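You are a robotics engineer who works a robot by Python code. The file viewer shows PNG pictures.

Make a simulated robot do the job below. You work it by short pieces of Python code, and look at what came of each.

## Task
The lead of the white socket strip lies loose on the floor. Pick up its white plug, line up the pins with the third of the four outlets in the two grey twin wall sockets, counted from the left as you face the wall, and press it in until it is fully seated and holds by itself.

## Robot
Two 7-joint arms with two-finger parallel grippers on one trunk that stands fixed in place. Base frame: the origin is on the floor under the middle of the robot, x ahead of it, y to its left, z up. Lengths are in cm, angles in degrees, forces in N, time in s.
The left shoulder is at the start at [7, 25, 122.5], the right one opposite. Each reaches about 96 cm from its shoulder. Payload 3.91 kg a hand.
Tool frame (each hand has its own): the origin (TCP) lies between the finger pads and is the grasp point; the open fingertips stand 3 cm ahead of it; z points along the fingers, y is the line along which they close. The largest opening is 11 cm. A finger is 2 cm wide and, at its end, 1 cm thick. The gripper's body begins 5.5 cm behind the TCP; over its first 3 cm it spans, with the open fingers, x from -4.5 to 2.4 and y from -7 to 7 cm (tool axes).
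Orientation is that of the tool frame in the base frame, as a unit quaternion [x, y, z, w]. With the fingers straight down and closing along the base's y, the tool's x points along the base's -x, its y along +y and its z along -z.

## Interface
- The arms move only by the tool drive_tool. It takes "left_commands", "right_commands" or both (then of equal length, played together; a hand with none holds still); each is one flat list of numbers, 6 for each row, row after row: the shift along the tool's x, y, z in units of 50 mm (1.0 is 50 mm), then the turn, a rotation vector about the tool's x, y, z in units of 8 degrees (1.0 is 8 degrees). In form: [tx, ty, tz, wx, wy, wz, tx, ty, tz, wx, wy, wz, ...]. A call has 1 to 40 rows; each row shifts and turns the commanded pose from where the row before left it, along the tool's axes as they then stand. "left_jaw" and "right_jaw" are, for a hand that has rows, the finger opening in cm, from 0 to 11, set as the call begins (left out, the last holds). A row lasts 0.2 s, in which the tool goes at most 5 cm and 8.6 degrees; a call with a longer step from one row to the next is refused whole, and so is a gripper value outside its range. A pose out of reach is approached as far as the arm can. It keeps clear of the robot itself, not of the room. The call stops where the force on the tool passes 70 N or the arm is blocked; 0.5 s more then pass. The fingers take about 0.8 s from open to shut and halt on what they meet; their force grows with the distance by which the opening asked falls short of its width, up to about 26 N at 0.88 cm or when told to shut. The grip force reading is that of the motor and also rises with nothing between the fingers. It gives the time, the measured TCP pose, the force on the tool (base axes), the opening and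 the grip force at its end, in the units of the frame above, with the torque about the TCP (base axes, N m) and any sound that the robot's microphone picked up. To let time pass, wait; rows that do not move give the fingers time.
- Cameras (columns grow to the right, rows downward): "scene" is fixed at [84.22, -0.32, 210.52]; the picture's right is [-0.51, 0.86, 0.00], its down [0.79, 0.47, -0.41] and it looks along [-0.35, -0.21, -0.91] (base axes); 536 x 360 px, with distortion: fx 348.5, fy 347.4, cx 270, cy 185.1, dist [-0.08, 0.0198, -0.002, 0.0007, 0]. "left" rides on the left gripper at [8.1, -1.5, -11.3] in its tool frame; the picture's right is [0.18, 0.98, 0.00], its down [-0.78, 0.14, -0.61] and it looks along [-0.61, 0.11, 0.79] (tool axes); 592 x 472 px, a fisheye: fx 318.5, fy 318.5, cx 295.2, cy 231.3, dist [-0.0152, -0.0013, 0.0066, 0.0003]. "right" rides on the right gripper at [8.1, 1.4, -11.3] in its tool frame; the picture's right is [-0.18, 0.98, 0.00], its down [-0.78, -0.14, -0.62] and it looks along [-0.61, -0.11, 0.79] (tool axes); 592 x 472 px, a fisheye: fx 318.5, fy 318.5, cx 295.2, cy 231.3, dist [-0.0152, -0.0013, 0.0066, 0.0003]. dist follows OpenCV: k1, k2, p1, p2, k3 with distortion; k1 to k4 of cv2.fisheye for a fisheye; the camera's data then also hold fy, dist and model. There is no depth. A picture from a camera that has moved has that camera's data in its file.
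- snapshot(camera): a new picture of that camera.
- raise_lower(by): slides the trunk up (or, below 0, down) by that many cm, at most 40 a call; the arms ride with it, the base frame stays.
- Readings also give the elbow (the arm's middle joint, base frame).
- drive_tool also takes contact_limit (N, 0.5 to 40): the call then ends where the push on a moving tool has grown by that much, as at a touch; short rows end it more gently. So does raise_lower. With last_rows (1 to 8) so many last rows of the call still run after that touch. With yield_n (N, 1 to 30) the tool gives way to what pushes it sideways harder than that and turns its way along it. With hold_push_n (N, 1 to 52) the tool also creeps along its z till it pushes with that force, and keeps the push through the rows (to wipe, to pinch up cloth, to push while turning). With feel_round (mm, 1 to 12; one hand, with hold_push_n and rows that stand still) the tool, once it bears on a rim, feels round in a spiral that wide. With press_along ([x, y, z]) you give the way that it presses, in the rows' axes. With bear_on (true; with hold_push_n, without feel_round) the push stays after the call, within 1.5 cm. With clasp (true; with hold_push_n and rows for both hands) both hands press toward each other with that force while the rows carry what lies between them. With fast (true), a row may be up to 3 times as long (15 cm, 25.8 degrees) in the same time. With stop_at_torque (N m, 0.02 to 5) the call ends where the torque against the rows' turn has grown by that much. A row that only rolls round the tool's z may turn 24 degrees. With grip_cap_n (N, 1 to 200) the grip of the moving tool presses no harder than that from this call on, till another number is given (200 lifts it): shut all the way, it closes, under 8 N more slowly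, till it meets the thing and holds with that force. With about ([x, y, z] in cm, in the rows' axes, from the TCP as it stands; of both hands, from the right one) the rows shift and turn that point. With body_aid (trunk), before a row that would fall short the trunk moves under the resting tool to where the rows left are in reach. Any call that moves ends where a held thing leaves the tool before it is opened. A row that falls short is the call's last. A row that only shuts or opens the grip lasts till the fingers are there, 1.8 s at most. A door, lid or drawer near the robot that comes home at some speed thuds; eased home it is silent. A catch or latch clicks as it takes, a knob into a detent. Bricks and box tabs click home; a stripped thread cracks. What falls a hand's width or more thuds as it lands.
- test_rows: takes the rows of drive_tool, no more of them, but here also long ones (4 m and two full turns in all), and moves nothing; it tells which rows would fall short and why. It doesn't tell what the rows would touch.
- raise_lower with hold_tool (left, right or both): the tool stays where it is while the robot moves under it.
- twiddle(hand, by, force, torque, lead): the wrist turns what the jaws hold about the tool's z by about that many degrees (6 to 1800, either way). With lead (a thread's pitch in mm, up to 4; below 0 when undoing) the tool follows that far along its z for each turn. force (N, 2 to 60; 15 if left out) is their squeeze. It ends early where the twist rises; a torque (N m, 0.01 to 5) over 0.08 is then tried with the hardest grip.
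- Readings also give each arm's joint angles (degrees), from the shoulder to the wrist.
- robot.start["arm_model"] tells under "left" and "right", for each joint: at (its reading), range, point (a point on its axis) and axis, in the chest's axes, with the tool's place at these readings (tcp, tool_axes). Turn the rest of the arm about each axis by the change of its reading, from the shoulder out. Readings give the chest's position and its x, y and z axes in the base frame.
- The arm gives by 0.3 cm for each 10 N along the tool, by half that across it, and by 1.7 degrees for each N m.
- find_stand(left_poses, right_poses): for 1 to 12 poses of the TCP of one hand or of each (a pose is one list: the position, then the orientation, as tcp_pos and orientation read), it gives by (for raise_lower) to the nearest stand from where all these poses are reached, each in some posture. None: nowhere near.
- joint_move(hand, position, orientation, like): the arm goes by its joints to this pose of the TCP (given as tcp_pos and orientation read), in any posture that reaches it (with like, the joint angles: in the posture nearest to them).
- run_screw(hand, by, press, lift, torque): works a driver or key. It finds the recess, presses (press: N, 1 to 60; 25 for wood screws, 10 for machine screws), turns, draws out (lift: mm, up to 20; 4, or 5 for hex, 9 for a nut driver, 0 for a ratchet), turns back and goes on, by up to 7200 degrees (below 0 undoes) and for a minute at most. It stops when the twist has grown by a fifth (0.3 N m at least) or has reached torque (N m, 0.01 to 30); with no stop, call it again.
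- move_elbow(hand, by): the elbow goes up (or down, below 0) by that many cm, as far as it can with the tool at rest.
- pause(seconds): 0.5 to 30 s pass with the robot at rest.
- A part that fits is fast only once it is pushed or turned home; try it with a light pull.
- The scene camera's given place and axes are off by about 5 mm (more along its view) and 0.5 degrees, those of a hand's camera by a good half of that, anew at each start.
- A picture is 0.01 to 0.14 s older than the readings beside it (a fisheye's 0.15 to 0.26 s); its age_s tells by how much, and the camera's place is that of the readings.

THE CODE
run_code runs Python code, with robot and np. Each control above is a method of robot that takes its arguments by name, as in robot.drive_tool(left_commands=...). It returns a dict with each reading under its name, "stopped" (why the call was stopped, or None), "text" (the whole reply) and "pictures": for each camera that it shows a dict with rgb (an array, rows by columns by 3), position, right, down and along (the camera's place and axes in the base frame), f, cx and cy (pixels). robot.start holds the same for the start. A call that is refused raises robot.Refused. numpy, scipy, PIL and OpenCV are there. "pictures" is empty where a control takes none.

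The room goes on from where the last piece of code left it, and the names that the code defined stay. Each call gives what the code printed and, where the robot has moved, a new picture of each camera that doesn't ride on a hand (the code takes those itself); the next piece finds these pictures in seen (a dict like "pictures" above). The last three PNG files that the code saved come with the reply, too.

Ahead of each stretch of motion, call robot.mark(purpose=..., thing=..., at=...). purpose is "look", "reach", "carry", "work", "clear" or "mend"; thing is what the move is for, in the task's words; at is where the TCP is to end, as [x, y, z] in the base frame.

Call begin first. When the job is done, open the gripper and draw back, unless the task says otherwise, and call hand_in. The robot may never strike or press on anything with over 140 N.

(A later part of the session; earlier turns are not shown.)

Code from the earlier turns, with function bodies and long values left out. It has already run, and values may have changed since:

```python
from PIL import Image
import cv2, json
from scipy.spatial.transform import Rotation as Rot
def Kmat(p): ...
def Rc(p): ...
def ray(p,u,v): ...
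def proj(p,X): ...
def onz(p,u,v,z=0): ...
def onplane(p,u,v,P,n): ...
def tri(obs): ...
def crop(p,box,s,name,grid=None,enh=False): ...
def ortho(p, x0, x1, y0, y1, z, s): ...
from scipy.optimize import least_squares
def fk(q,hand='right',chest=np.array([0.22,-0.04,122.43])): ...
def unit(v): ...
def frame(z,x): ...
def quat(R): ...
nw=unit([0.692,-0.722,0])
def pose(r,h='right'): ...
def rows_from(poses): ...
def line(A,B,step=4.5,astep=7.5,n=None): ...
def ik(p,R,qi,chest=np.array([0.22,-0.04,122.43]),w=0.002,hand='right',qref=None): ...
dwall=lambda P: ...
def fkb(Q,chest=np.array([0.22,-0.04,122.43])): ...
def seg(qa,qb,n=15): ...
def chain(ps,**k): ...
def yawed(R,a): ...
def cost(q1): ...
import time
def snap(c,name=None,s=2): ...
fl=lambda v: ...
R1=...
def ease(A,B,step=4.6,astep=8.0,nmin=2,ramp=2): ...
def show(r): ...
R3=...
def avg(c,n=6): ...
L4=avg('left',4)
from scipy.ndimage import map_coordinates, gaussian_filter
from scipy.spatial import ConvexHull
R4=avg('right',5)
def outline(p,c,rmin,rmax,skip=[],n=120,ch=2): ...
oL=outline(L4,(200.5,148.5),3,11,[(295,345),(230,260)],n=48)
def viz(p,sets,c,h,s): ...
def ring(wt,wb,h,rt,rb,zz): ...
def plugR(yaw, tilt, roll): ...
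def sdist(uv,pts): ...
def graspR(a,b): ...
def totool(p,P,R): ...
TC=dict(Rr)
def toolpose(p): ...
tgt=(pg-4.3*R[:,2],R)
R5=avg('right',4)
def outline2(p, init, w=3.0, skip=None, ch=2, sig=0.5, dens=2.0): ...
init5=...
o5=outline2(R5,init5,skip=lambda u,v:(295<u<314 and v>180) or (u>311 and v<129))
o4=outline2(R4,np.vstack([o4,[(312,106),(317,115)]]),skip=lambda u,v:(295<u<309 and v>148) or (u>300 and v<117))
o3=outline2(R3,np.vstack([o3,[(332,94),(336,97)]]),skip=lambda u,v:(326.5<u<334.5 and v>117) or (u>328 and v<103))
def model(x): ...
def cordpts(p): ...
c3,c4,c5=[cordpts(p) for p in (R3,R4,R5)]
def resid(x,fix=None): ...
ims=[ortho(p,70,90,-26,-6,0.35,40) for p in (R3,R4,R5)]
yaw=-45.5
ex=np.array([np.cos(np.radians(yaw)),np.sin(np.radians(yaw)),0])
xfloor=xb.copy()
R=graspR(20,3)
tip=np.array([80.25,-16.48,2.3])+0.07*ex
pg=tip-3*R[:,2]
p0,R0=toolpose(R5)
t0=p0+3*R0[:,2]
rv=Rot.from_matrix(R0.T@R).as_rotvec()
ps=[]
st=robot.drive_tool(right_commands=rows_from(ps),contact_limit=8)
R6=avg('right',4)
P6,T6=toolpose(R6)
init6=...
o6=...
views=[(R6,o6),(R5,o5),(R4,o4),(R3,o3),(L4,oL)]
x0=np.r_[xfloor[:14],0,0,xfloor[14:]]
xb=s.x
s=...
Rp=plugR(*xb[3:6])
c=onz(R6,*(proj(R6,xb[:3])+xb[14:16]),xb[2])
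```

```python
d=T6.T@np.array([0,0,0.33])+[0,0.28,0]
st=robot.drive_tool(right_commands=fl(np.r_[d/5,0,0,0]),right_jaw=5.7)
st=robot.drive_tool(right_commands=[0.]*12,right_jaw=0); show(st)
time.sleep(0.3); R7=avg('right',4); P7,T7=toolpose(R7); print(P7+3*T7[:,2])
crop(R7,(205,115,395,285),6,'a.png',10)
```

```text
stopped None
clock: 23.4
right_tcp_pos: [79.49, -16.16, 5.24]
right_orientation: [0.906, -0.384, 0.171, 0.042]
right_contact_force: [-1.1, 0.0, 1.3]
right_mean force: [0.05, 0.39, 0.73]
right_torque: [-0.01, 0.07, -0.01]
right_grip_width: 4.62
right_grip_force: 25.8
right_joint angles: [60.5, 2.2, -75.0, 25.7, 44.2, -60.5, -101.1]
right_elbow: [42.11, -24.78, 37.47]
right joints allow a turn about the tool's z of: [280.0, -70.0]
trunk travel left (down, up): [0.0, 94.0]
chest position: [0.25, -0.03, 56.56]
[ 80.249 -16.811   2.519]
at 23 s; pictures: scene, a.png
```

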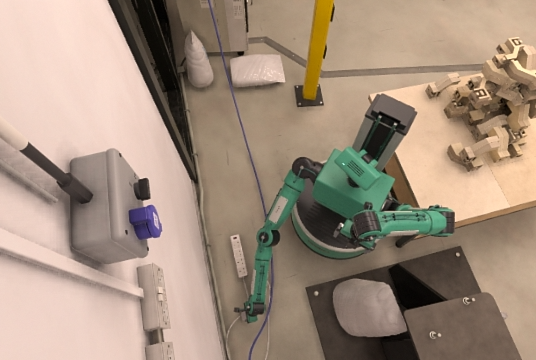

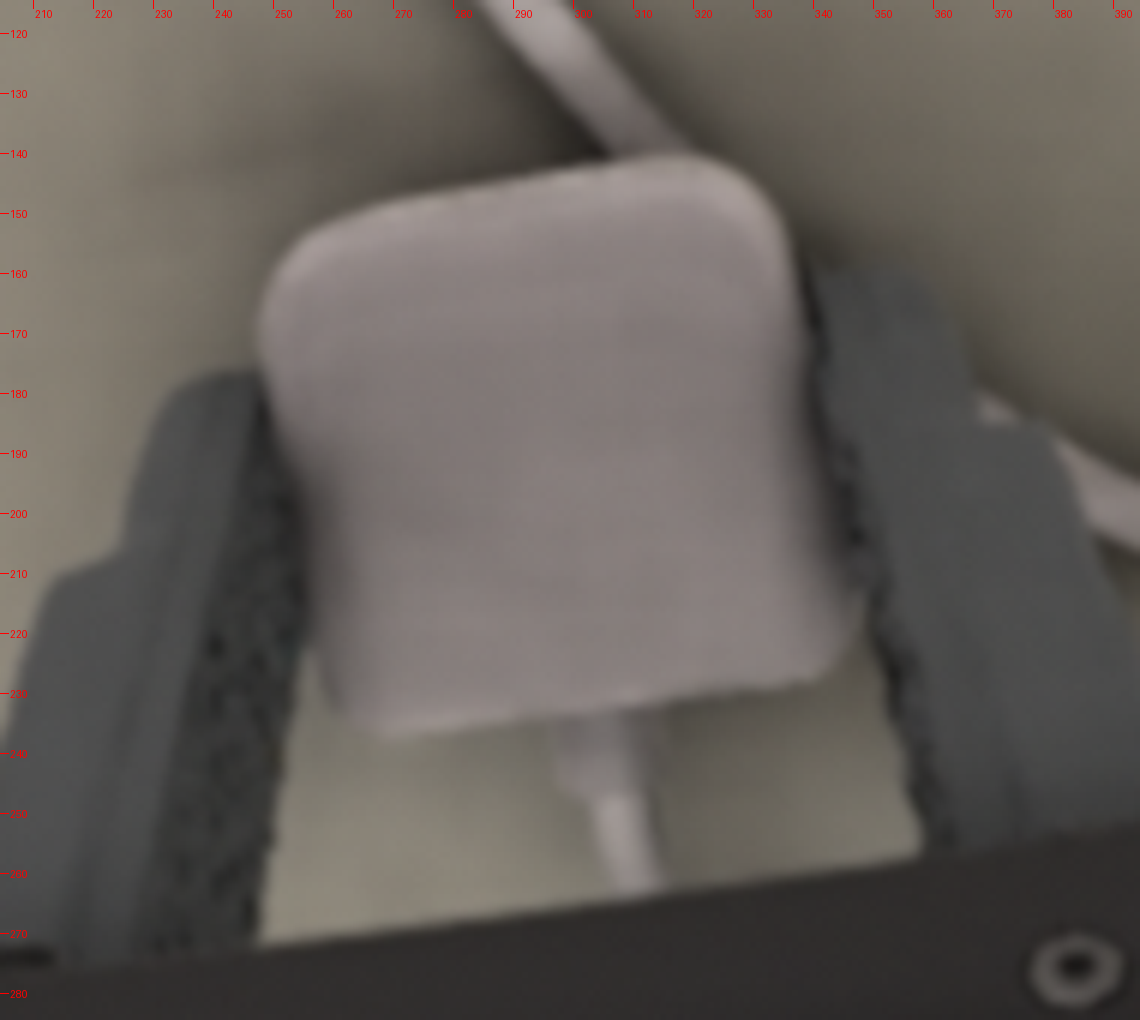

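```python
Rpt=T7.T@plugR(-45.3,0,-1.5)
print(np.degrees(Rot.from_matrix(Rpt).as_rotvec()),np.degrees(Rot.from_matrix(T7.T@plugR(-45.3,0,0)).as_rotvec()))
Rpt=Rot.from_rotvec((Rot.from_matrix(T7.T@plugR(-45.3,0,0)).as_rotvec()+np.radians([0,-20,0]))/2).as_matrix()
cpt=T7.T@(np.array([80.2,-16.78,3.7])-P7)   # back centre in the tool frame
print(cpt)
sock=np.array([91.8,-23.2,127.3]); up=np.array([0,0,1.])
Rs=frame(nw,up)
def tool_for(back,Rp): 
    R=Rp@Rpt.T; return back-R@cpt,R
pre=tool_for(sock-11*nw-6.5*up-60*up,Rs); fin=tool_for(sock-2*nw-60*up,Rs); print(pre,fin[0])
rv=Rot.from_matrix(T7.T@pre[1]).as_rotvec(); print(np.degrees(np.linalg.norm(rv)))
n=22; w=np.array([min(1,(i+1)/5,(n-i)/4) for i in range(n)]); ts=np.r_[0,np.cumsum(w)/w.sum()]
sm=lambda t:(lambda u:u*u*(3-2*u))(np.clip(t,0,1))
ps=[]
for t in ts:
    u=0.5*sm((t-0.08)/0.92)+0.5*np.clip((t-0.08)/0.92,0,1); p=P7+(pre[0]-P7)*np.array([u,u,t]); ps.append((p,T7@Rot.from_rotvec(rv*u).as_matrix()))
print(robot.test_rows(right_commands=rows_from(ps+line(pre,fin)[1:]))['text'])
print([round(min(dwall(p+R@np.array(o)) for o in ([0,0,6],[11,1.4,-11.3],[0,0,-19]))) for p,R in ps])
rw=np.array(rows_from(ps)).reshape(-1,6); print(np.linalg.norm(rw[:,:3],axis=1).max(),np.linalg.norm(rw[:,3:],axis=1).max())
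if 'every row' in robot.test_rows(right_commands=rows_from(ps+line(pre,fin)[1:]))['text']:
    robot.mark(purpose='carry',thing='white plug',at=fl(pre[0]+60*up))
    st=robot.drive_tool(right_commands=rows_from(ps)); show(st)
    time.sleep(0.3); R8=snap('right','r.png'); L8=snap('left','l.png')
```

```text
[ -4.654 -20.203  -0.902] [ -3.17  -20.21   -0.638]
[ 0.355 -0.053  1.873]
(array([ 82.986, -14.146,  59.823]), array([[-0.245, -0.702,  0.668],
       [ 0.241, -0.712, -0.66 ],
       [ 0.939, -0.001,  0.344]])) [ 89.214 -20.644  66.323]
89.918431462325
every row is in reach
[12, 12, 12, 12, 12, 13, 14, 15, 14, 14, 13, 13, 13, 12, 12, 12, 12, 12, 12, 12, 12, 12, 12]
0.5921930187747345 0.823273007714261
stopped None
clock: 28.2
right_tcp_pos: [83.33, -14.03, 59.61]
right_orientation: [0.53, -0.215, 0.757, 0.314]
right_contact_force: [0.3, 0.6, -0.6]
right_torque: [0.02, 0.0, 0.01]
right_grip_width: 4.62
right_grip_force: 26.0
right_joint angles: [95.4, 9.0, -105.4, 63.5, -7.6, -100.3, -82.9]
right_elbow: [46.58, -28.98, 60.0]
right joints allow a turn about the tool's z of: [280.0, -110.0]
trunk travel left (down, up): [0.0, 94.0]
chest position: [0.22, 0.07, 56.6]
at 29 s; pictures: scene, r.png, l.png
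```

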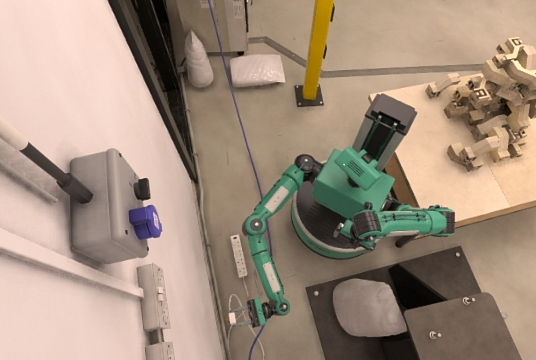

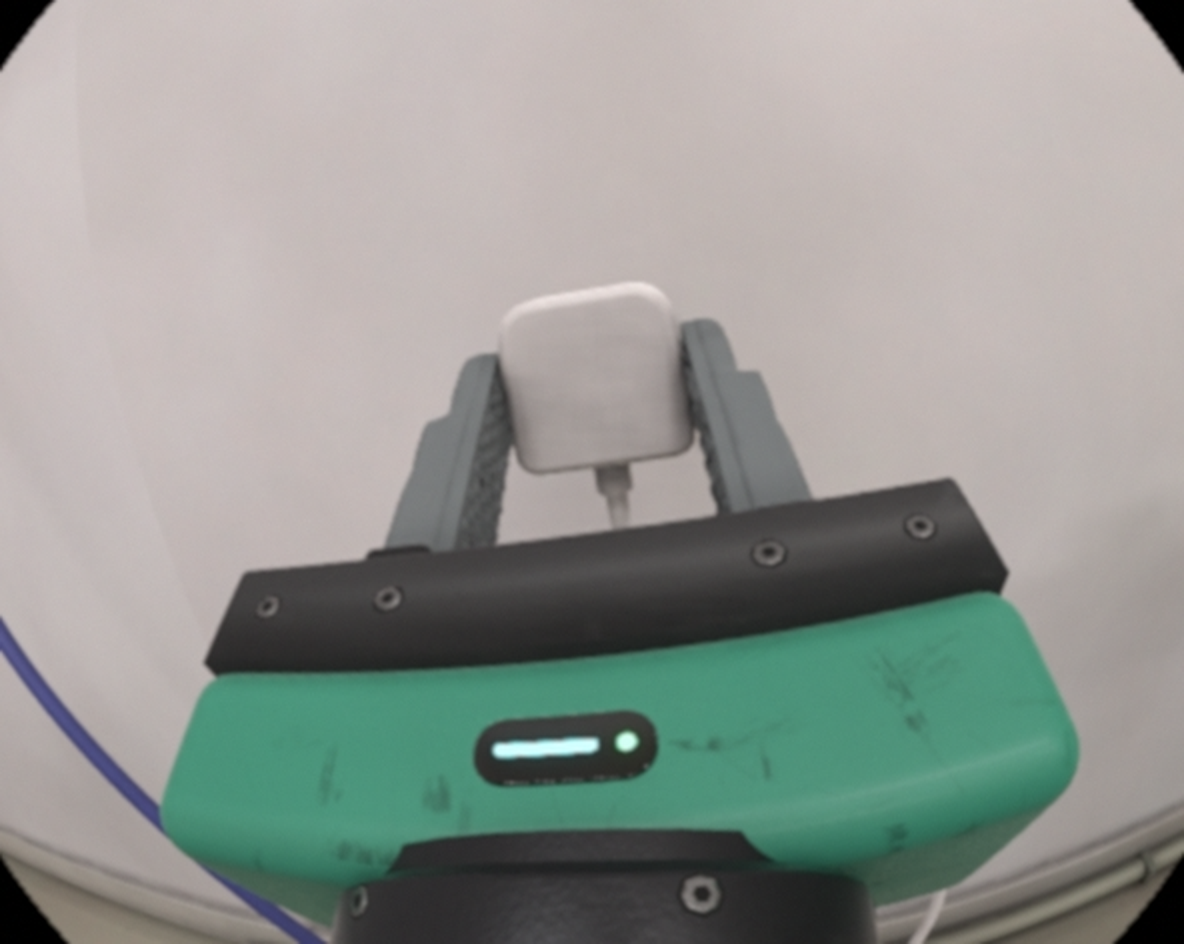

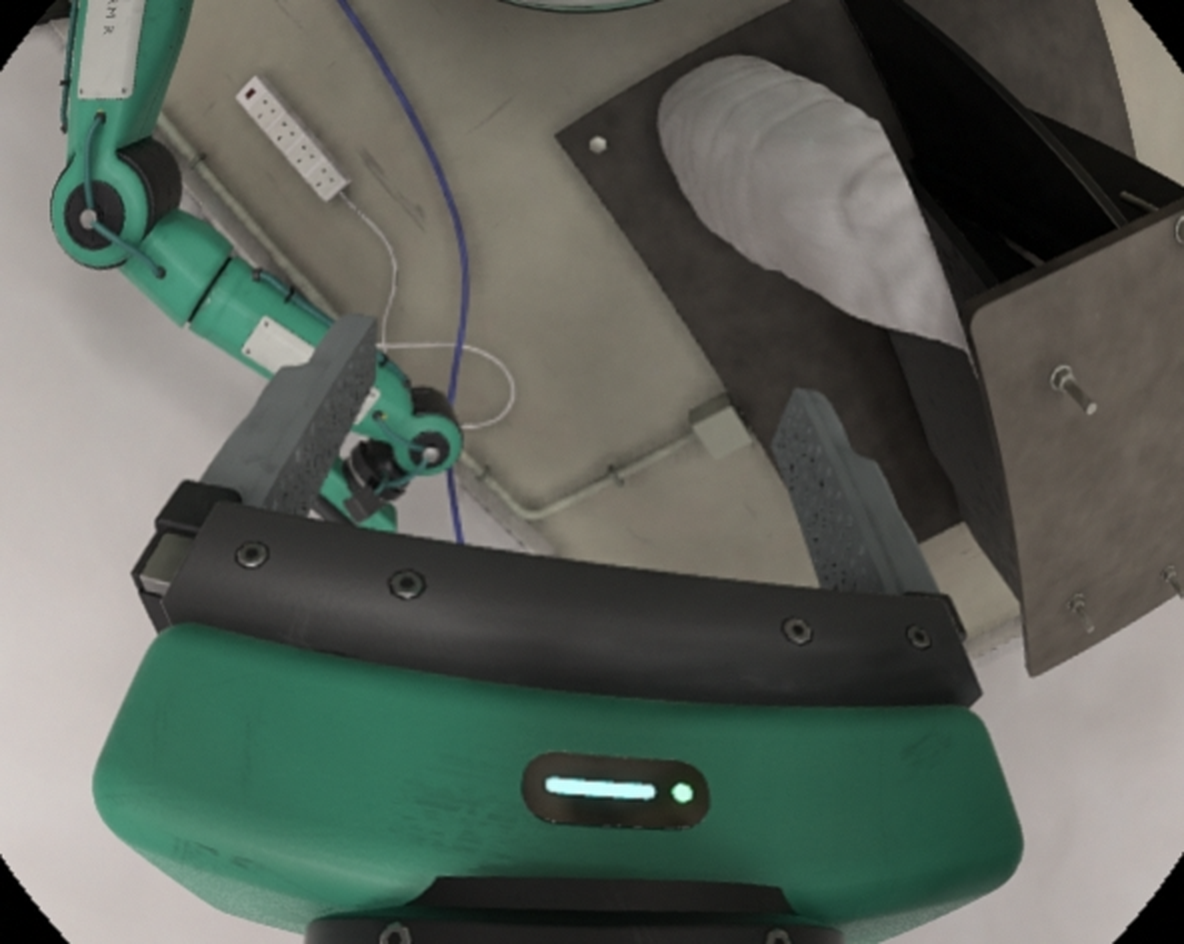

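```python
st=robot.raise_lower(by=40); show(st)
if not st['stopped'] and np.linalg.norm(st['right_contact_force'])<4:
    R9=snap('right')
    st=robot.raise_lower(by=20); show(st)
time.sleep(0.4); R10=avg('right',6); S10=avg('scene',6)
Image.fromarray(R10['rgb']).resize((1184,944),Image.LANCZOS).save('r.png')
crop(S10,(130,255,250,360),9,'a.png',10)
L10=snap('left','l.png',1)
```

```text
stopped None
clock: 34.0
right_tcp_pos: [83.37, -13.98, 99.55]
right_orientation: [0.531, -0.215, 0.757, 0.314]
right_contact_force: [0.1, -0.3, -1.9]
right_torque: [0.05, -0.05, 0.0]
right_grip_width: 4.62
right_grip_force: 25.6
right_joint angles: [96.1, 9.0, -106.5, 63.7, -6.4, -100.6, -82.3]
right_elbow: [46.29, -29.28, 100.11]
trunk travel left (down, up): [-40.0, 54.0]
chest position: [0.28, 0.07, 96.36]
stopped None
clock: 37.2
right_tcp_pos: [83.58, -14.03, 119.71]
right_orientation: [0.531, -0.215, 0.757, 0.314]
right_contact_force: [-0.8, 0.3, -1.7]
right_torque: [0.07, -0.01, -0.01]
right_grip_width: 4.62
right_grip_force: 25.7
right_joint angles: [96.1, 8.9, -106.7, 63.8, -6.2, -100.7, -82.2]
right_elbow: [46.5, -29.36, 120.13]
trunk travel left (down, up): [-60.0, 34.0]
chest position: [0.57, 0.07, 116.45]
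at 38 s; pictures: scene, r.png, a.png, l.png
```

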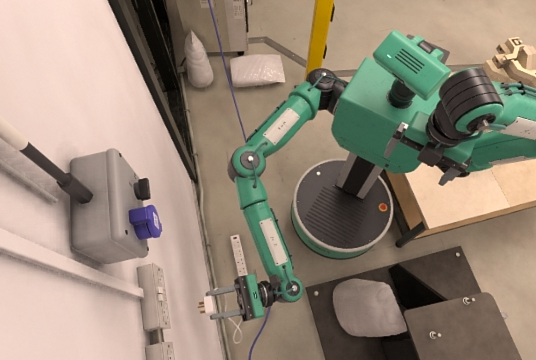

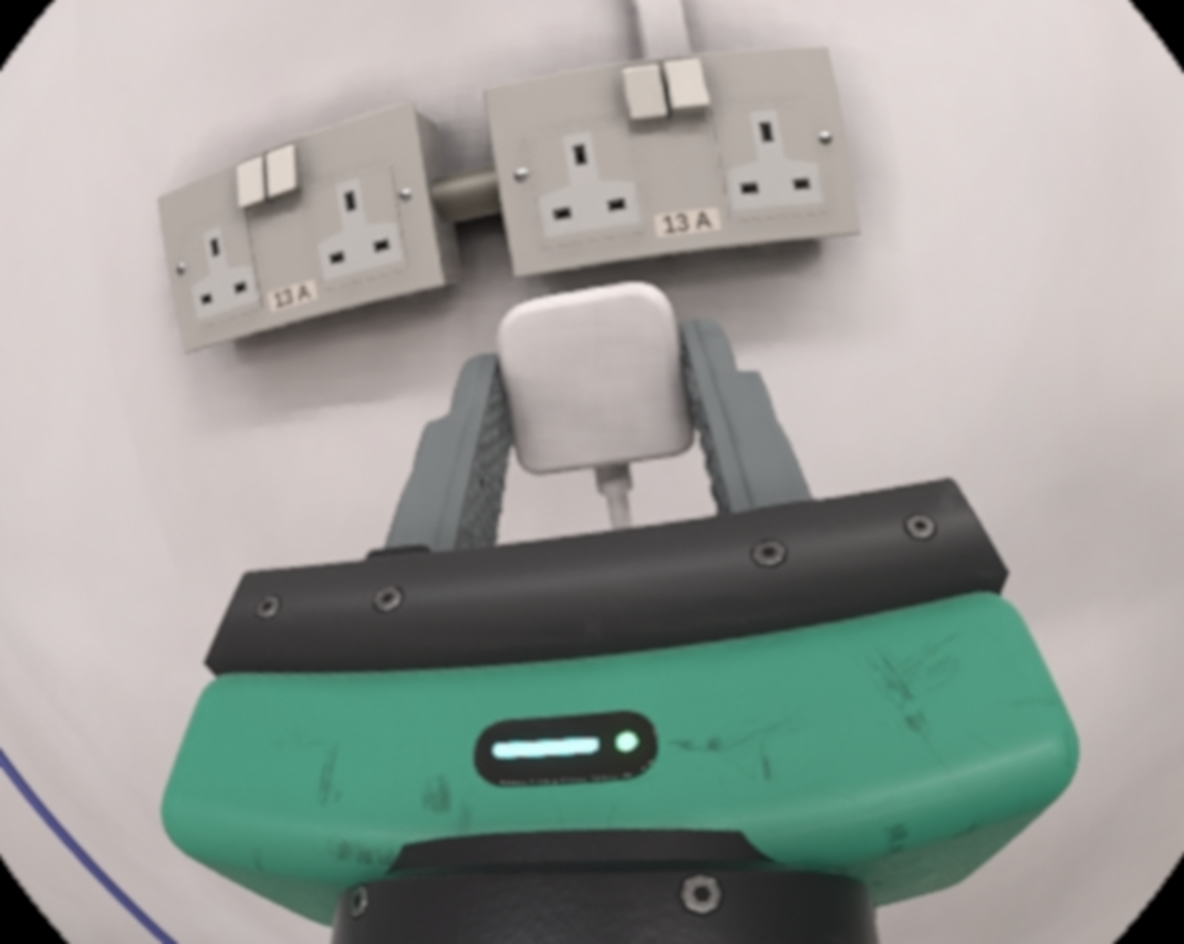

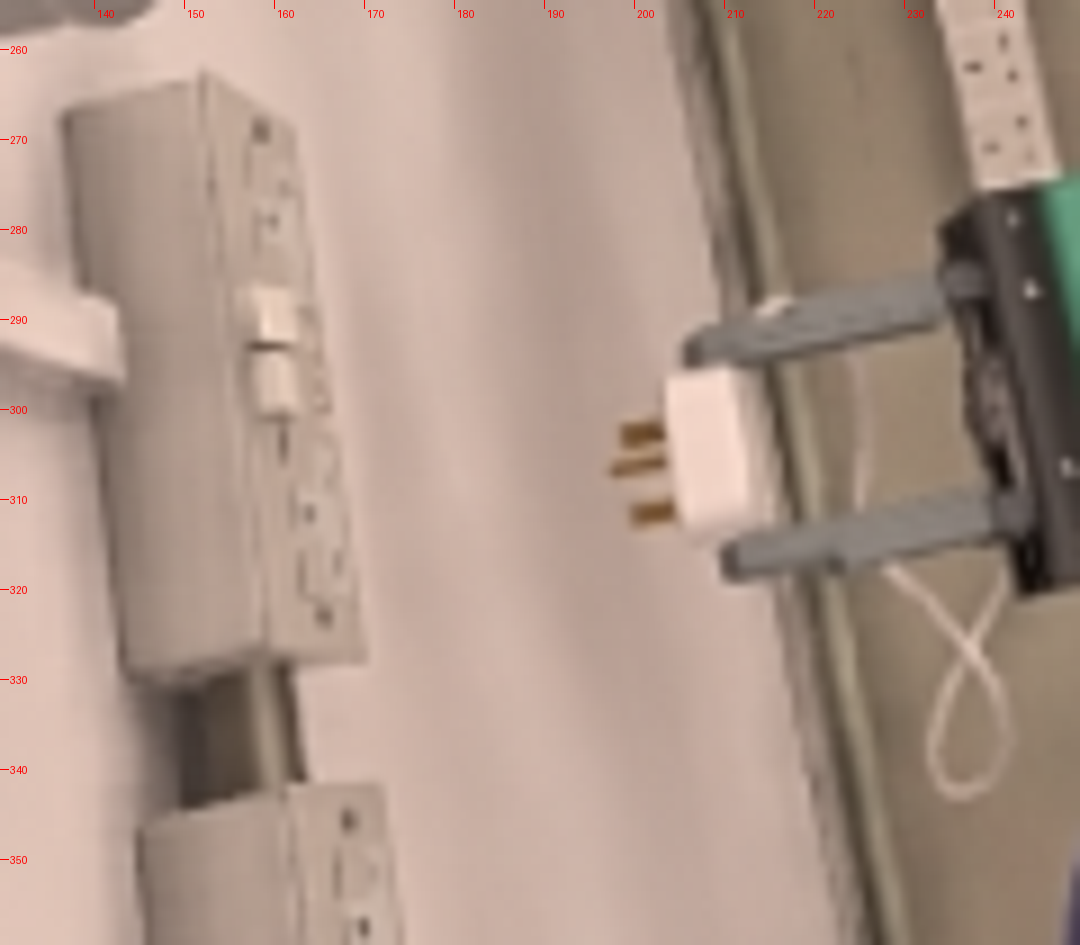

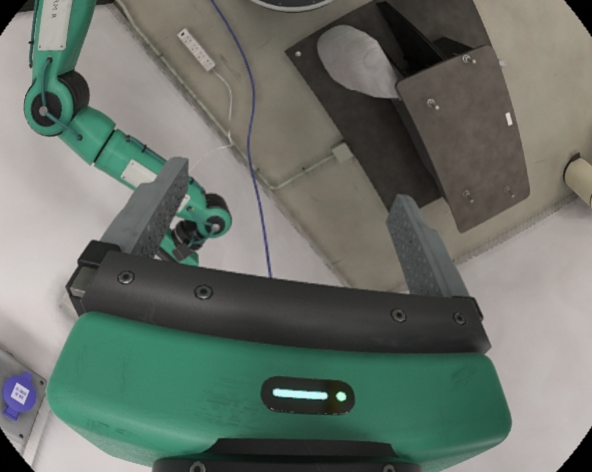

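```python
def blob(p,u,v,r=7):
    g=p['rgb'].astype(float).mean(2)
    for it in range(3):
        i,j=int(round(v)),int(round(u)); w=g[i-r:i+r+1,j-r:j+r+1]; bg=np.percentile(w,70); m=np.clip(bg-w-0.25*(bg-w.min()),0,None)
        yy,xx=np.mgrid[i-r:i+r+1,j-r:j+r+1]; u,v=(m*xx).sum()/m.sum(),(m*yy).sum()/m.sum()
    return u,v
h10=[(215,246),(207,299),(241,287),(350,201),(337,257),(381,245),(580,154),(562,213),(616,204),(767,131),(750,188),(801,184)]
h10=np.array([blob(R10,u/2,v/2,8) for u,v in h10]); print(h10.round(1))
h1=np.array([blob(R1,u,v,r) for u,v,r in [(313,31.3,5),(311.7,48.2,3),(319.7,47.3,3),(346,24.7,5),(343.3,44.5,4),(354.6,43.4,4)]])
def sockR(x): return frame([np.cos(np.radians(x[3])),np.sin(np.radians(x[3])),0],up)@Rot.from_euler('YZ',x[4:6],degrees=True).as_matrix()
def holes(x):
    a,b,d1,d2=x[6:10]; pts=[]
    for yo in (-d2,-d2+d1,0,d1): pts+=[[a/2,yo,0],[-a/2,yo-b/2,0],[-a/2,yo+b/2,0]]
    return np.array(pts)@sockR(x).T+x[:3]
xs0=np.r_[sock,-46,0,0,2.22,2.22,7.4,18]
s=least_squares(lambda x:np.r_[(proj(R10,holes(x))-h10).ravel(),(x[7]-2.22)*1000],xs0); print('mono',s.x,np.abs(s.fun).max(),s.fun.std()); xs=s.x
s=least_squares(lambda x:np.r_[(proj(R10,holes(x))-h10).ravel(),0.2*(proj(R1,holes(x)[6:])-h1).ravel()],xs0); print('stereo',s.x,s.fun[24:]*5)
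Rsk=sockR(xs)
for nm,uv in [('TL',(242,45.5)),('TR',(414,23)),('BR',(430,116.5)),('BL',(257.5,137.5)),('sw',(314.5,60.5)),('sw2',(333,58)),('swT',(311,34)),('blockTL',(262,63)),('blockBR',(323,115))]:
    print(nm,Rsk.T@(onplane(R10,*uv,xs[:3],Rsk[:,2])-xs[:3]))
crop(R10,(235,15,440,145),6,'a.png',10,enh=True)
crop(R10,(225,125,375,270),7,'b.png',10,enh=True)
crop(S10,(190,280,240,325),22,'c.png',5)
```

```text
[[107.  123.1]
 [102.8 149. ]
 [119.7 143.3]
 [174.7 100.2]
 [168.1 128.5]
 [190.3 122.3]
 [289.6  77. ]
 [280.8 106.4]
 [308.  101.9]
 [382.7  65.4]
 [374.3  93.7]
 [400.3  91.5]]
mono [ 92.242 -23.219 126.974 -44.771   0.643   0.712   2.324   2.22    7.675
  17.762] 1.1383340621732998 0.5187251167604132
stereo [ 91.279 -22.355 126.797 -44.763   0.59    0.693   2.209   2.11    7.295
  16.882] [0.97  2.128 0.996 1.817 0.953 1.992 0.435 3.583 0.388 2.799 0.11  3.218]
TL [ 4.583 -3.479 -0.   ]
TR [ 4.953 11.061  0.   ]
BR [-3.367 11.183  0.   ]
BL [-3.501 -3.393 -0.   ]
sw [ 2.173  2.165 -0.   ]
sw2 [2.199 3.674 0.   ]
swT [4.54  2.243 0.   ]
blockTL [ 2.675 -2.061  0.   ]
blockBR [-2.464  2.167  0.   ]
at 38 s; pictures: a.png, b.png, c.png
```

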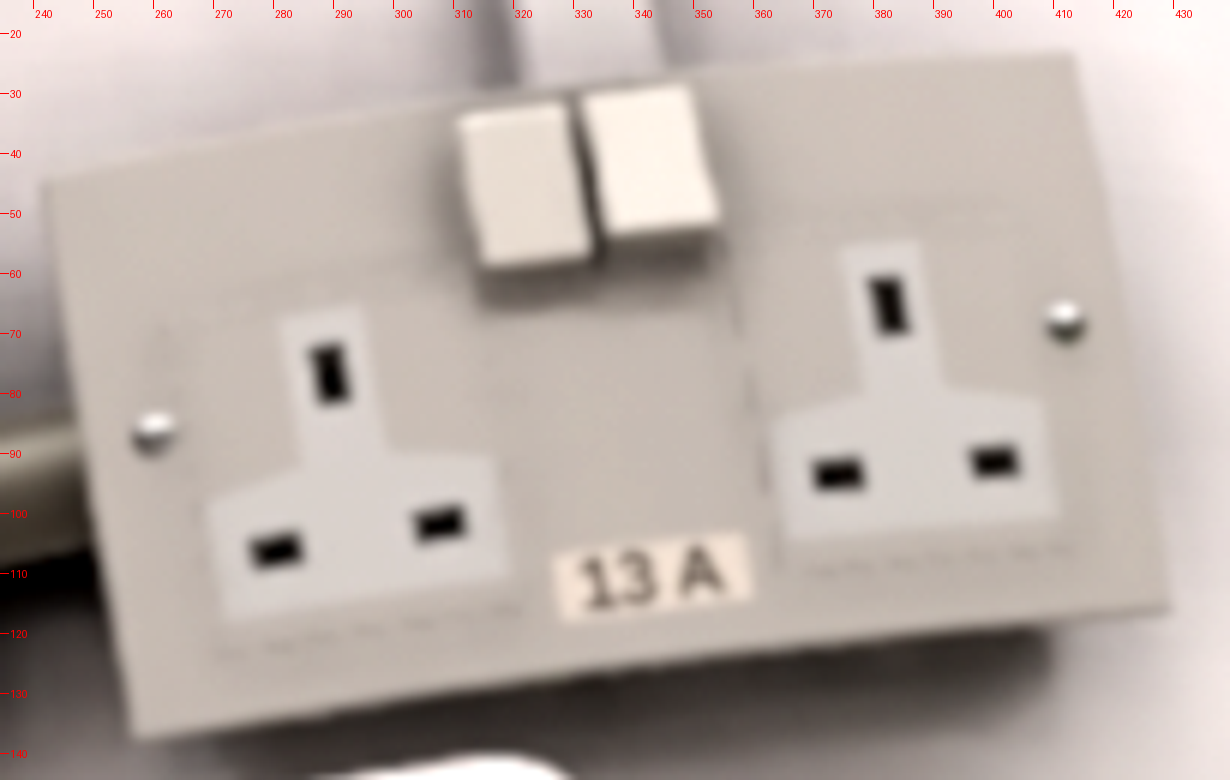

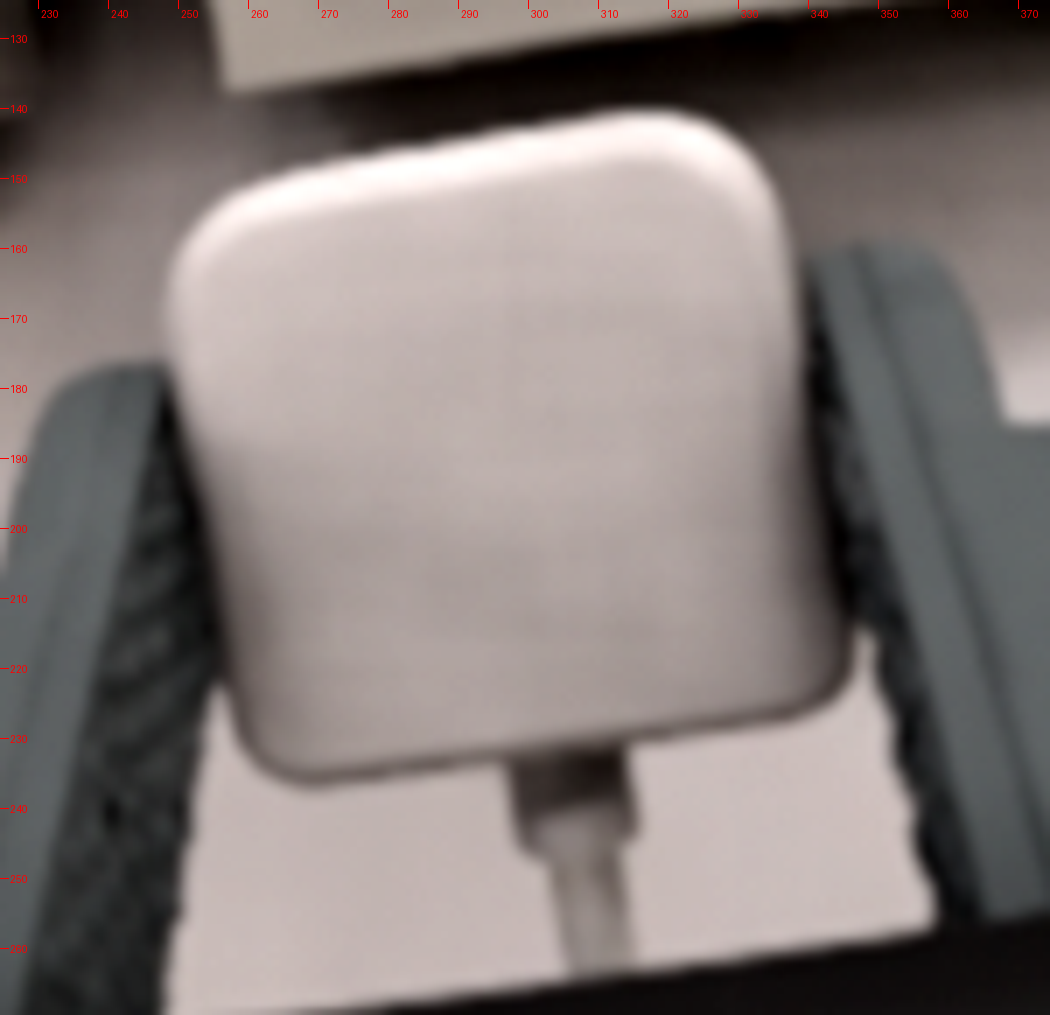

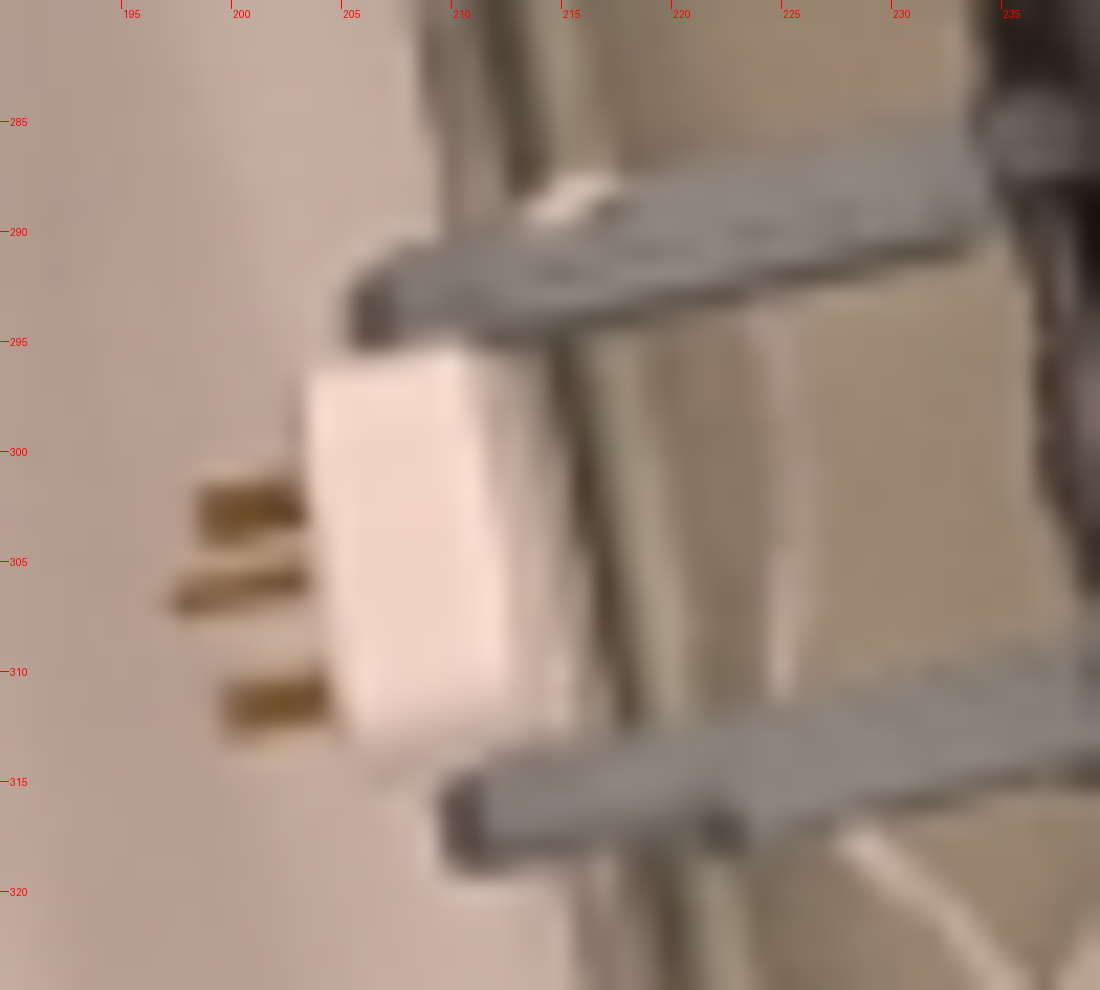

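```python
def edgepts(p,a,b,w=2.5,n=12,sign=0,ch=None,sig=0.4):
    g=p['rgb'].astype(float).mean(2) if ch is None else p['rgb'][...,ch].astype(float)
    a,b=np.array(a,float),np.array(b,float); tg=unit(b-a); nn=np.array([tg[1],-tg[0]]); out=[]
    for t in np.linspace(0,1,n):
        q=a+(b-a)*t; rs=np.arange(-w,w,0.05); pr=map_coordinates(g,[q[1]+rs*nn[1],q[0]+rs*nn[0]],order=3); gr=np.gradient(gaussian_filter(pr,sig*20,mode='nearest'))
        gr=np.abs(gr) if sign==0 else gr*sign; out.append(q+rs[gr.argmax()]*nn)
    return np.array(out)
def wdir(p,pts,z):
    W=np.array([onz(p,u,v,z) for u,v in pts])[:,:2]; d=np.linalg.svd(W-W.mean(0))[2][0]; return round(float(np.degrees(np.arctan(d[1]/d[0]))),1),W.mean(0).round(2)
print('plug front',wdir(S10,edgepts(S10,(203.5,298),(205,310),1.5,sign=1),123))
print('plug back top',wdir(S10,edgepts(S10,(211,298),(212.7,309),1.5,sign=-1),123))
print('plug back bot',wdir(S10,edgepts(S10,(215,299),(217,311),1.5,sign=-1),119))
print('finger R in',wdir(S10,edgepts(S10,(222,288),(233,285.8),1.5,ch=2),121),'L out',wdir(S10,edgepts(S10,(220,312.7),(236,309.5),1.5,ch=2),121))
print('sock back',wdir(S10,edgepts(S10,(139.7,300),(143.2,327),2),131.5),wdir(S10,edgepts(S10,(136.5,269),(138,283),2),131.5))
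P10,T10=toolpose(R10); print('tool yaw',np.degrees(np.arctan2(T10[1,2],T10[0,2])))
for nm,uv,zz in [('L',(198.4,303.1),119.8),('N',(199.5,311.9),119.8),('E',(197.2,307),122),('Eb',(203.3,305.8),122),('front',(204.2,304),123),('backtop',(211.9,304),123),('backbot',(216,305),118.6),('tipR',(205.3,294),119.7),('tipL',(209.5,316),119.7)]:
    X=onz(S10,*uv,zz); print(nm,X.round(2),(Rs.T@(X-P10)).round(2))
print('true tips',[(Rs.T@(T10@[-.9,sy*2.7,3])).round(2) for sy in (1,-1)],'back',Rs.T@T10@cpt)
init10=np.array([(248,168),(250,160),(257,152.5),(270,148.3),(295,143.3),(317,140),(326,142.5),(333,149),(337,158),(342,188),(347,216),(345.5,223),(339,227.3),(305,232),(270,237),(262,235),(257.5,228),(252.5,198)],float)
o10=outline2(R10,init10,w=2,skip=lambda u,v:(294<u<317 and v>225) or (u>335 and 160<v<216) or (u<262 and 174<v<224))
o7=outline2(R7,init10,w=2.5,skip=lambda u,v:(294<u<317 and v>225) or (u>335 and 168<v<221) or (u<265 and 176<v<233) or (303<u<321 and v<145))
def model2(sh,pos,Rp):
    wt,wb,h,rt,rb,t,dr=sh
    return np.vstack([ring(wt,wb,h,rt,rb,0),ring(wt+2*dr,wb+2*dr,h+2*dr,rt+dr,rb+dr,t)])@Rp.T+pos
fviews=[(R6,o6),(R5,o5),(R4,o4),(R3,o3),(L4,oL)]
def resid2(x):
    M=model2(x[6:13],x[:3],plugR(*x[3:6])); r=[]
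    for i,(p,o) in enumerate(fviews):
        off=x[14+2*i:16+2*i]; D=np.linalg.norm(M.mean(0)-p['position'])
        r+=list((sdist(proj(p,M)+off,o)-x[13])/(0.2 if p is not L4 else .4))+list(off/((0.5+0.1*320/D) if p is not L4 else 2))
    Mh=model2(x[6:13],x[24:27],Rot.from_rotvec(np.radians(x[27:30])).as_matrix()); uv=proj(TC,Mh)
    r+=list((sdist(uv,o7)-x[13])/0.2)+list((sdist(uv,o10)-x[30])/0.4)
    return np.array(r+[x[5]/0.5,x[4]/1,x[13]/0.2])
x0=np.r_[xb[:11],1.6,0.02,xb[13:24],cpt,-3,-20,-0.5,0]
s=least_squares(resid2,x0,loss='soft_l1'); x2=s.x; print(round(s.cost),x2[:14].round(2),x2[24:].round(2))
print('sd',np.sqrt(np.diag(np.linalg.pinv(s.jac.T@s.jac)))[np.r_[0:14,24:31]].round(2))
viz(R10,[(o10,'red'),(o7,'yellow'),(proj(TC,model2(x2[6:13],x2[24:27],Rot.from_rotvec(np.radians(x2[27:30])).as_matrix())),'blue')],(298,190),65,7).save('a.png')
```

```text
plug front (41.0, array([ 86.02, -17.83]))
plug back top (42.7, array([ 84.88, -16.22]))
plug back bot (43.6, array([ 84.73, -15.91]))
finger R in (-49.6, array([ 79.42, -15.63])) L out (-51.3, array([ 84.41, -12.17]))
sock back (44.9, array([ 94.74, -26.74])) (44.5, array([ 88.81, -32.62]))
tool yaw -44.55128070706532
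L [ 86.62 -19.78 119.8 ] [0.22 1.47 6.34]
N [ 88.22 -18.33 119.8 ] [ 0.22 -0.69  6.4 ]
E [ 87.47 -19.03 122.  ] [2.42 0.34 6.39]
Eb [ 86.46 -17.92 122.  ] [2.42 0.3  4.89]
front [ 85.97 -17.77 123.  ] [3.42 0.55 4.45]
backtop [ 85.   -16.18 123.  ] [3.42 0.15 2.62]
backbot [ 84.7  -15.94 118.6 ] [-0.98  0.2   2.25]
tipR [ 83.87 -19.58 119.7 ] [0.12 3.33 4.3 ]
tipL [ 87.74 -15.66 119.7 ] [ 0.12 -2.18  4.14]
true tips [array([0.21, 2.61, 3.2 ]), array([ 0.17, -2.78,  3.05])] back [ 0.977 -0.103  1.635]
181 [ 80.32 -16.72   3.71 -45.08   0.06   0.34   4.3    4.51   4.32   1.02
   0.6    1.52  -0.01   0.24] [  0.44   0.11   1.83  -2.61 -19.86  -1.21   0.12]
sd [0.09 0.08 0.08 0.13 0.34 0.32 0.03 0.04 0.03 0.02 0.01 0.04 0.01 0.1
 0.04 0.01 0.07 0.25 0.29 0.14 0.11]
at 38 s; pictures: a.png
```

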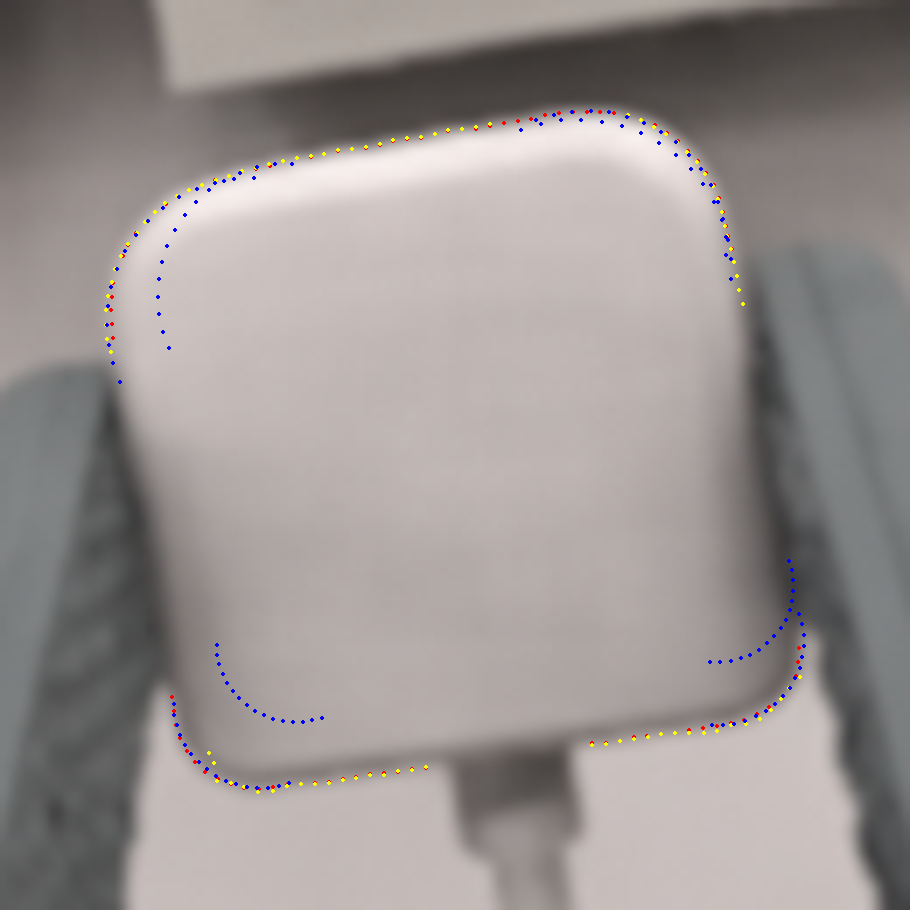

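```python
def plate_edges(p,x,ext,mask=None):
    Rk=sockR(x); out={}
    t,b,l,r=ext
    for nm,A_,B_ in [('t',(t,l+.4),(t,r-.4)),('b',(b,l+.4),(b,r-.4)),('l',(t-.4,l),(b+.4,l)),('r',(t-.4,r),(b+.4,r))]:
        pts=[]
        for s_ in np.linspace(0,1,24):
            a=np.array(A_)+(np.array(B_)-A_)*s_
            if nm=='t' and 1.6<a[1]<6.2: continue
            a2=a+unit(np.array(B_)-A_)*0.1
            u=proj(p,x[:3]+Rk@[*a,0]); u2=proj(p,x[:3]+Rk@[*a2,0])
            if not(6<u[1]<465) or (mask and mask(*u)): continue
            pts.append(edgepts(p,u,u2,w=4.5,n=3,sig=0.7).mean(0))
        out[nm]=np.array(pts)
    return out
e10=plate_edges(R10,xs,(4.75,-3.43,-3.43,11.12))
def loc(p,x,uv):
    Rk=sockR(x); return np.array([Rk.T@(onplane(p,u,v,x[:3],Rk[:,2])-x[:3]) for u,v in uv])
def twin_res(p,x,hs,es,idx):
    r=list((proj(p,holes(x)[idx])-hs).ravel()/0.3)
    for nm,k,ax in (('t',10,0),('b',11,0),('l',12,1),('r',13,1)):
        if len(es[nm]): r+=list((loc(p,x,es[nm])[:,ax]-x[k])*12/0.4)
    return np.array(r)
s=least_squares(lambda x:np.r_[twin_res(R10,x,h10[6:],e10,slice(6,12)),(x[13]-x[12]-14.6)*30,x[9]-17.7],np.r_[xs,4.75,-3.43,-3.43,11.12],loss='soft_l1'); xt=s.x
print(round(s.cost,1),xt.round(3)); print(s.fun.round(1))
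print(loc(R10,xt,h10).round(2))
viz(R10,[(h10,'red')]+[(v,'blue') for v in e10.values()],(335,105),105,5).save('a.png')
```

```text
47.0 [ 92.301 -23.263 126.899 -46.229  -1.166  -0.018   2.333   2.22    7.651
  17.7     4.817  -3.458  -3.516  11.079]
[ 0.3  0.   0.1  0.1 -0.4  0.1 -0.1 -0.1 -0.2 -0.   0.3 -0.1  1.4  1.1
  0.6 -0.  -0.7 -0.5 -0.5 -0.6 -2.5 -0.9 -0.7  0.2  0.   0.7  0.8  1.4
  1.1  0.6 -0.1 -0.8 -0.  -0.3 -0.1 -0.3 -0.3 -0.4 -0.   0.1 -0.2  0.1
 -0.6 -0.6 -0.3  0.4  0.1  0.2  0.4  3.   4.1 -1.8 -2.6 -3.2  2.8  2.2
  1.4  1.   0.5 -0.1 -0.2 -0.  -0.1  1.5  0.5 -0.3 -1.1 -0.5 -1.1 -1.2
 -0.7 -0.2 -0.2  0.3  0.7  0.7 -1.  -0.6 -0.6 -0.   0.5  0.7 -0.1  0.
  0.  -0.  -0.2 -0.5  0.4  2.1  7.3  3.8  8.   0.5 -0.6 -1.  -0.7 -0.3
 -0.8 -1.1 -0.1  0. ]
[[  1.55 -18.17  -0.  ]
 [ -0.83 -19.28   0.  ]
 [ -0.84 -16.99   0.  ]
 [  1.51 -10.25  -0.  ]
 [ -0.85 -11.36   0.  ]
 [ -0.84  -9.1    0.  ]
 [  1.17  -0.01   0.  ]
 [ -1.16  -1.11   0.  ]
 [ -1.17   1.12   0.  ]
 [  1.16   7.65  -0.  ]
 [ -1.17   6.55   0.  ]
 [ -1.17   8.75  -0.  ]]
at 38 s; pictures: a.png
```

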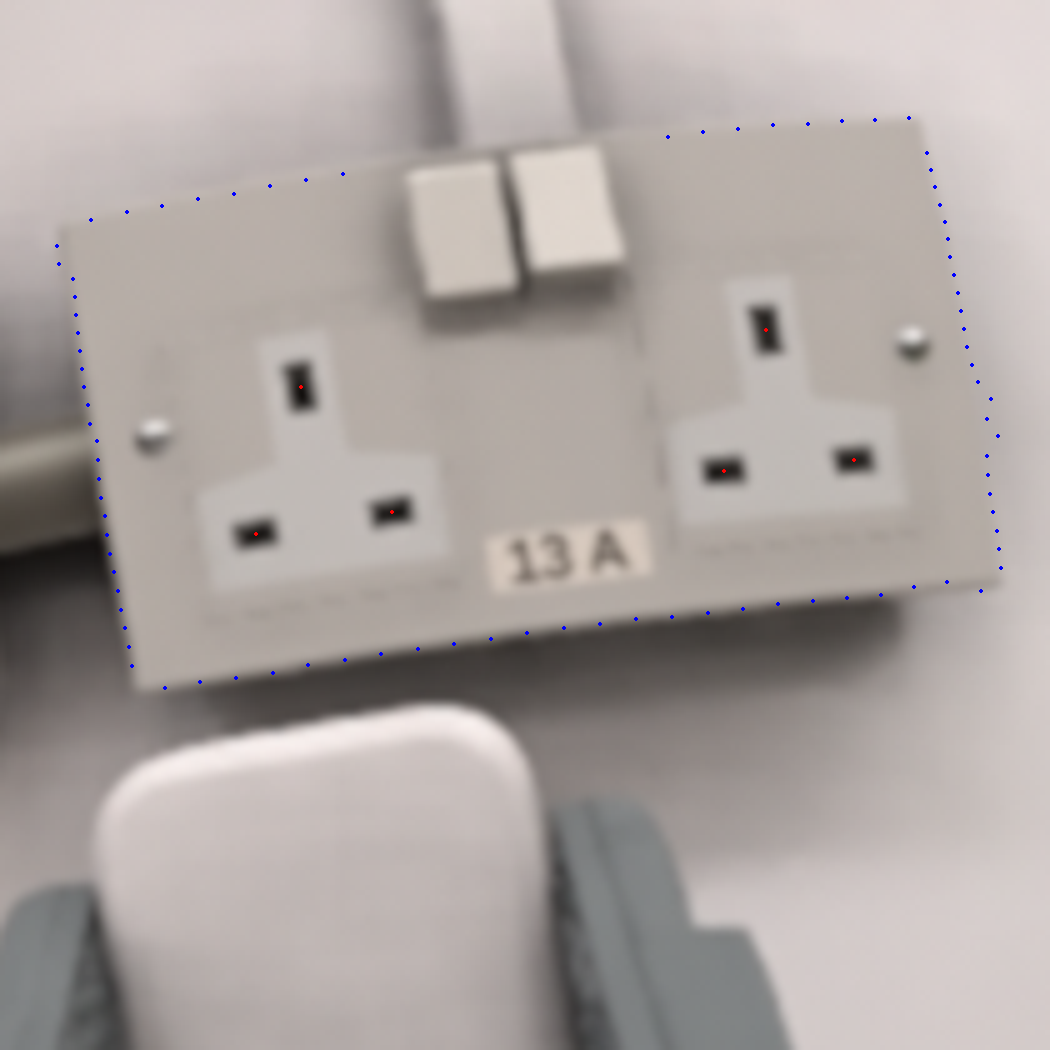

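```python
Rpt=Rot.from_rotvec(np.radians([-2.8,-19.9,-1.1])).as_matrix(); cpt=x2[24:27].copy()
yw=-45.4; nw=np.array([np.cos(np.radians(yw)),np.sin(np.radians(yw)),0]); Rs=frame(nw,up); sock=np.array([92.28,-23.25,126.92])
gap_scene=(onz(S10,164,311.5,128.1)-onz(S10,197.2,307,122))@nw
gap_hand=(sock-(P10+T10@cpt))@nw-3.65
print(gap_scene,gap_hand)
assert gap_scene>gap_hand-0.6
tgt=tool_for(sock-4.85*nw,Rs)
robot.mark(purpose='carry',thing='white plug',at=fl(tgt[0]))
st=robot.drive_tool(right_commands=rows_from(ease((P10,T10),tgt,step=2.0))); show(st)
time.sleep(0.4); R11=avg('right',6); S11=avg('scene',6); P11,T11=toolpose(R11)
print(Rs.T@(P11+T11@cpt-sock),np.degrees(Rot.from_matrix(Rs.T@T11@Rpt).as_rotvec()))
Image.fromarray(R11['rgb']).resize((1184,944),Image.LANCZOS).save('r.png')
crop(S11,(140,280,210,345),15,'a.png',10)
```

```text
6.478098722780986 7.548581504167515
Traceback (most recent call last):
  File "code31", line 7, in <module>
    assert gap_scene>gap_hand-0.6
           ^^^^^^^^^^^^^^^^^^^^^^
AssertionError
at 38 s; pictures: none, as the robot has not moved
```

```python
o=R10['position']; d=sock-o; sock=o+d*(1-1.1/(d@nw)); print(sock)
tgt=tool_for(sock-4.85*nw,Rs)
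robot.mark(purpose='carry',thing='white plug',at=fl(tgt[0]))
st=robot.drive_tool(right_commands=rows_from(ease((P10,T10),tgt,step=2.0))); show(st)
time.sleep(0.4); R11=avg('right',6); S11=avg('scene',6); P11,T11=toolpose(R11)
print(Rs.T@(P11+T11@cpt-sock),np.degrees(Rot.from_matrix(Rs.T@T11@Rpt).as_rotvec()))
Image.fromarray(R11['rgb']).resize((1184,944),Image.LANCZOS).save('r.png')
crop(S11,(140,280,210,345),15,'a.png',10)
```

```text
[ 91.459 -22.515 126.768]
stopped None
clock: 40.0
right_tcp_pos: [87.07, -17.81, 125.9]
right_orientation: [0.533, -0.212, 0.765, 0.293]
right_contact_force: [-0.2, -0.3, -0.9]
right_torque: [0.07, 0.01, 0.0]
right_grip_width: 4.62
right_grip_force: 25.5
right_joint angles: [99.7, 10.9, -104.2, 58.2, -5.6, -90.0, -83.5]
right_elbow: [45.84, -30.75, 122.64]
right joints allow a turn about the tool's z of: [280.0, -110.0]
trunk travel left (down, up): [-60.0, 34.0]
chest position: [0.55, 0.06, 116.45]
[ 0.361 -0.063 -4.937] [0.128 0.088 0.172]
at 41 s; pictures: scene, r.png, a.png
```

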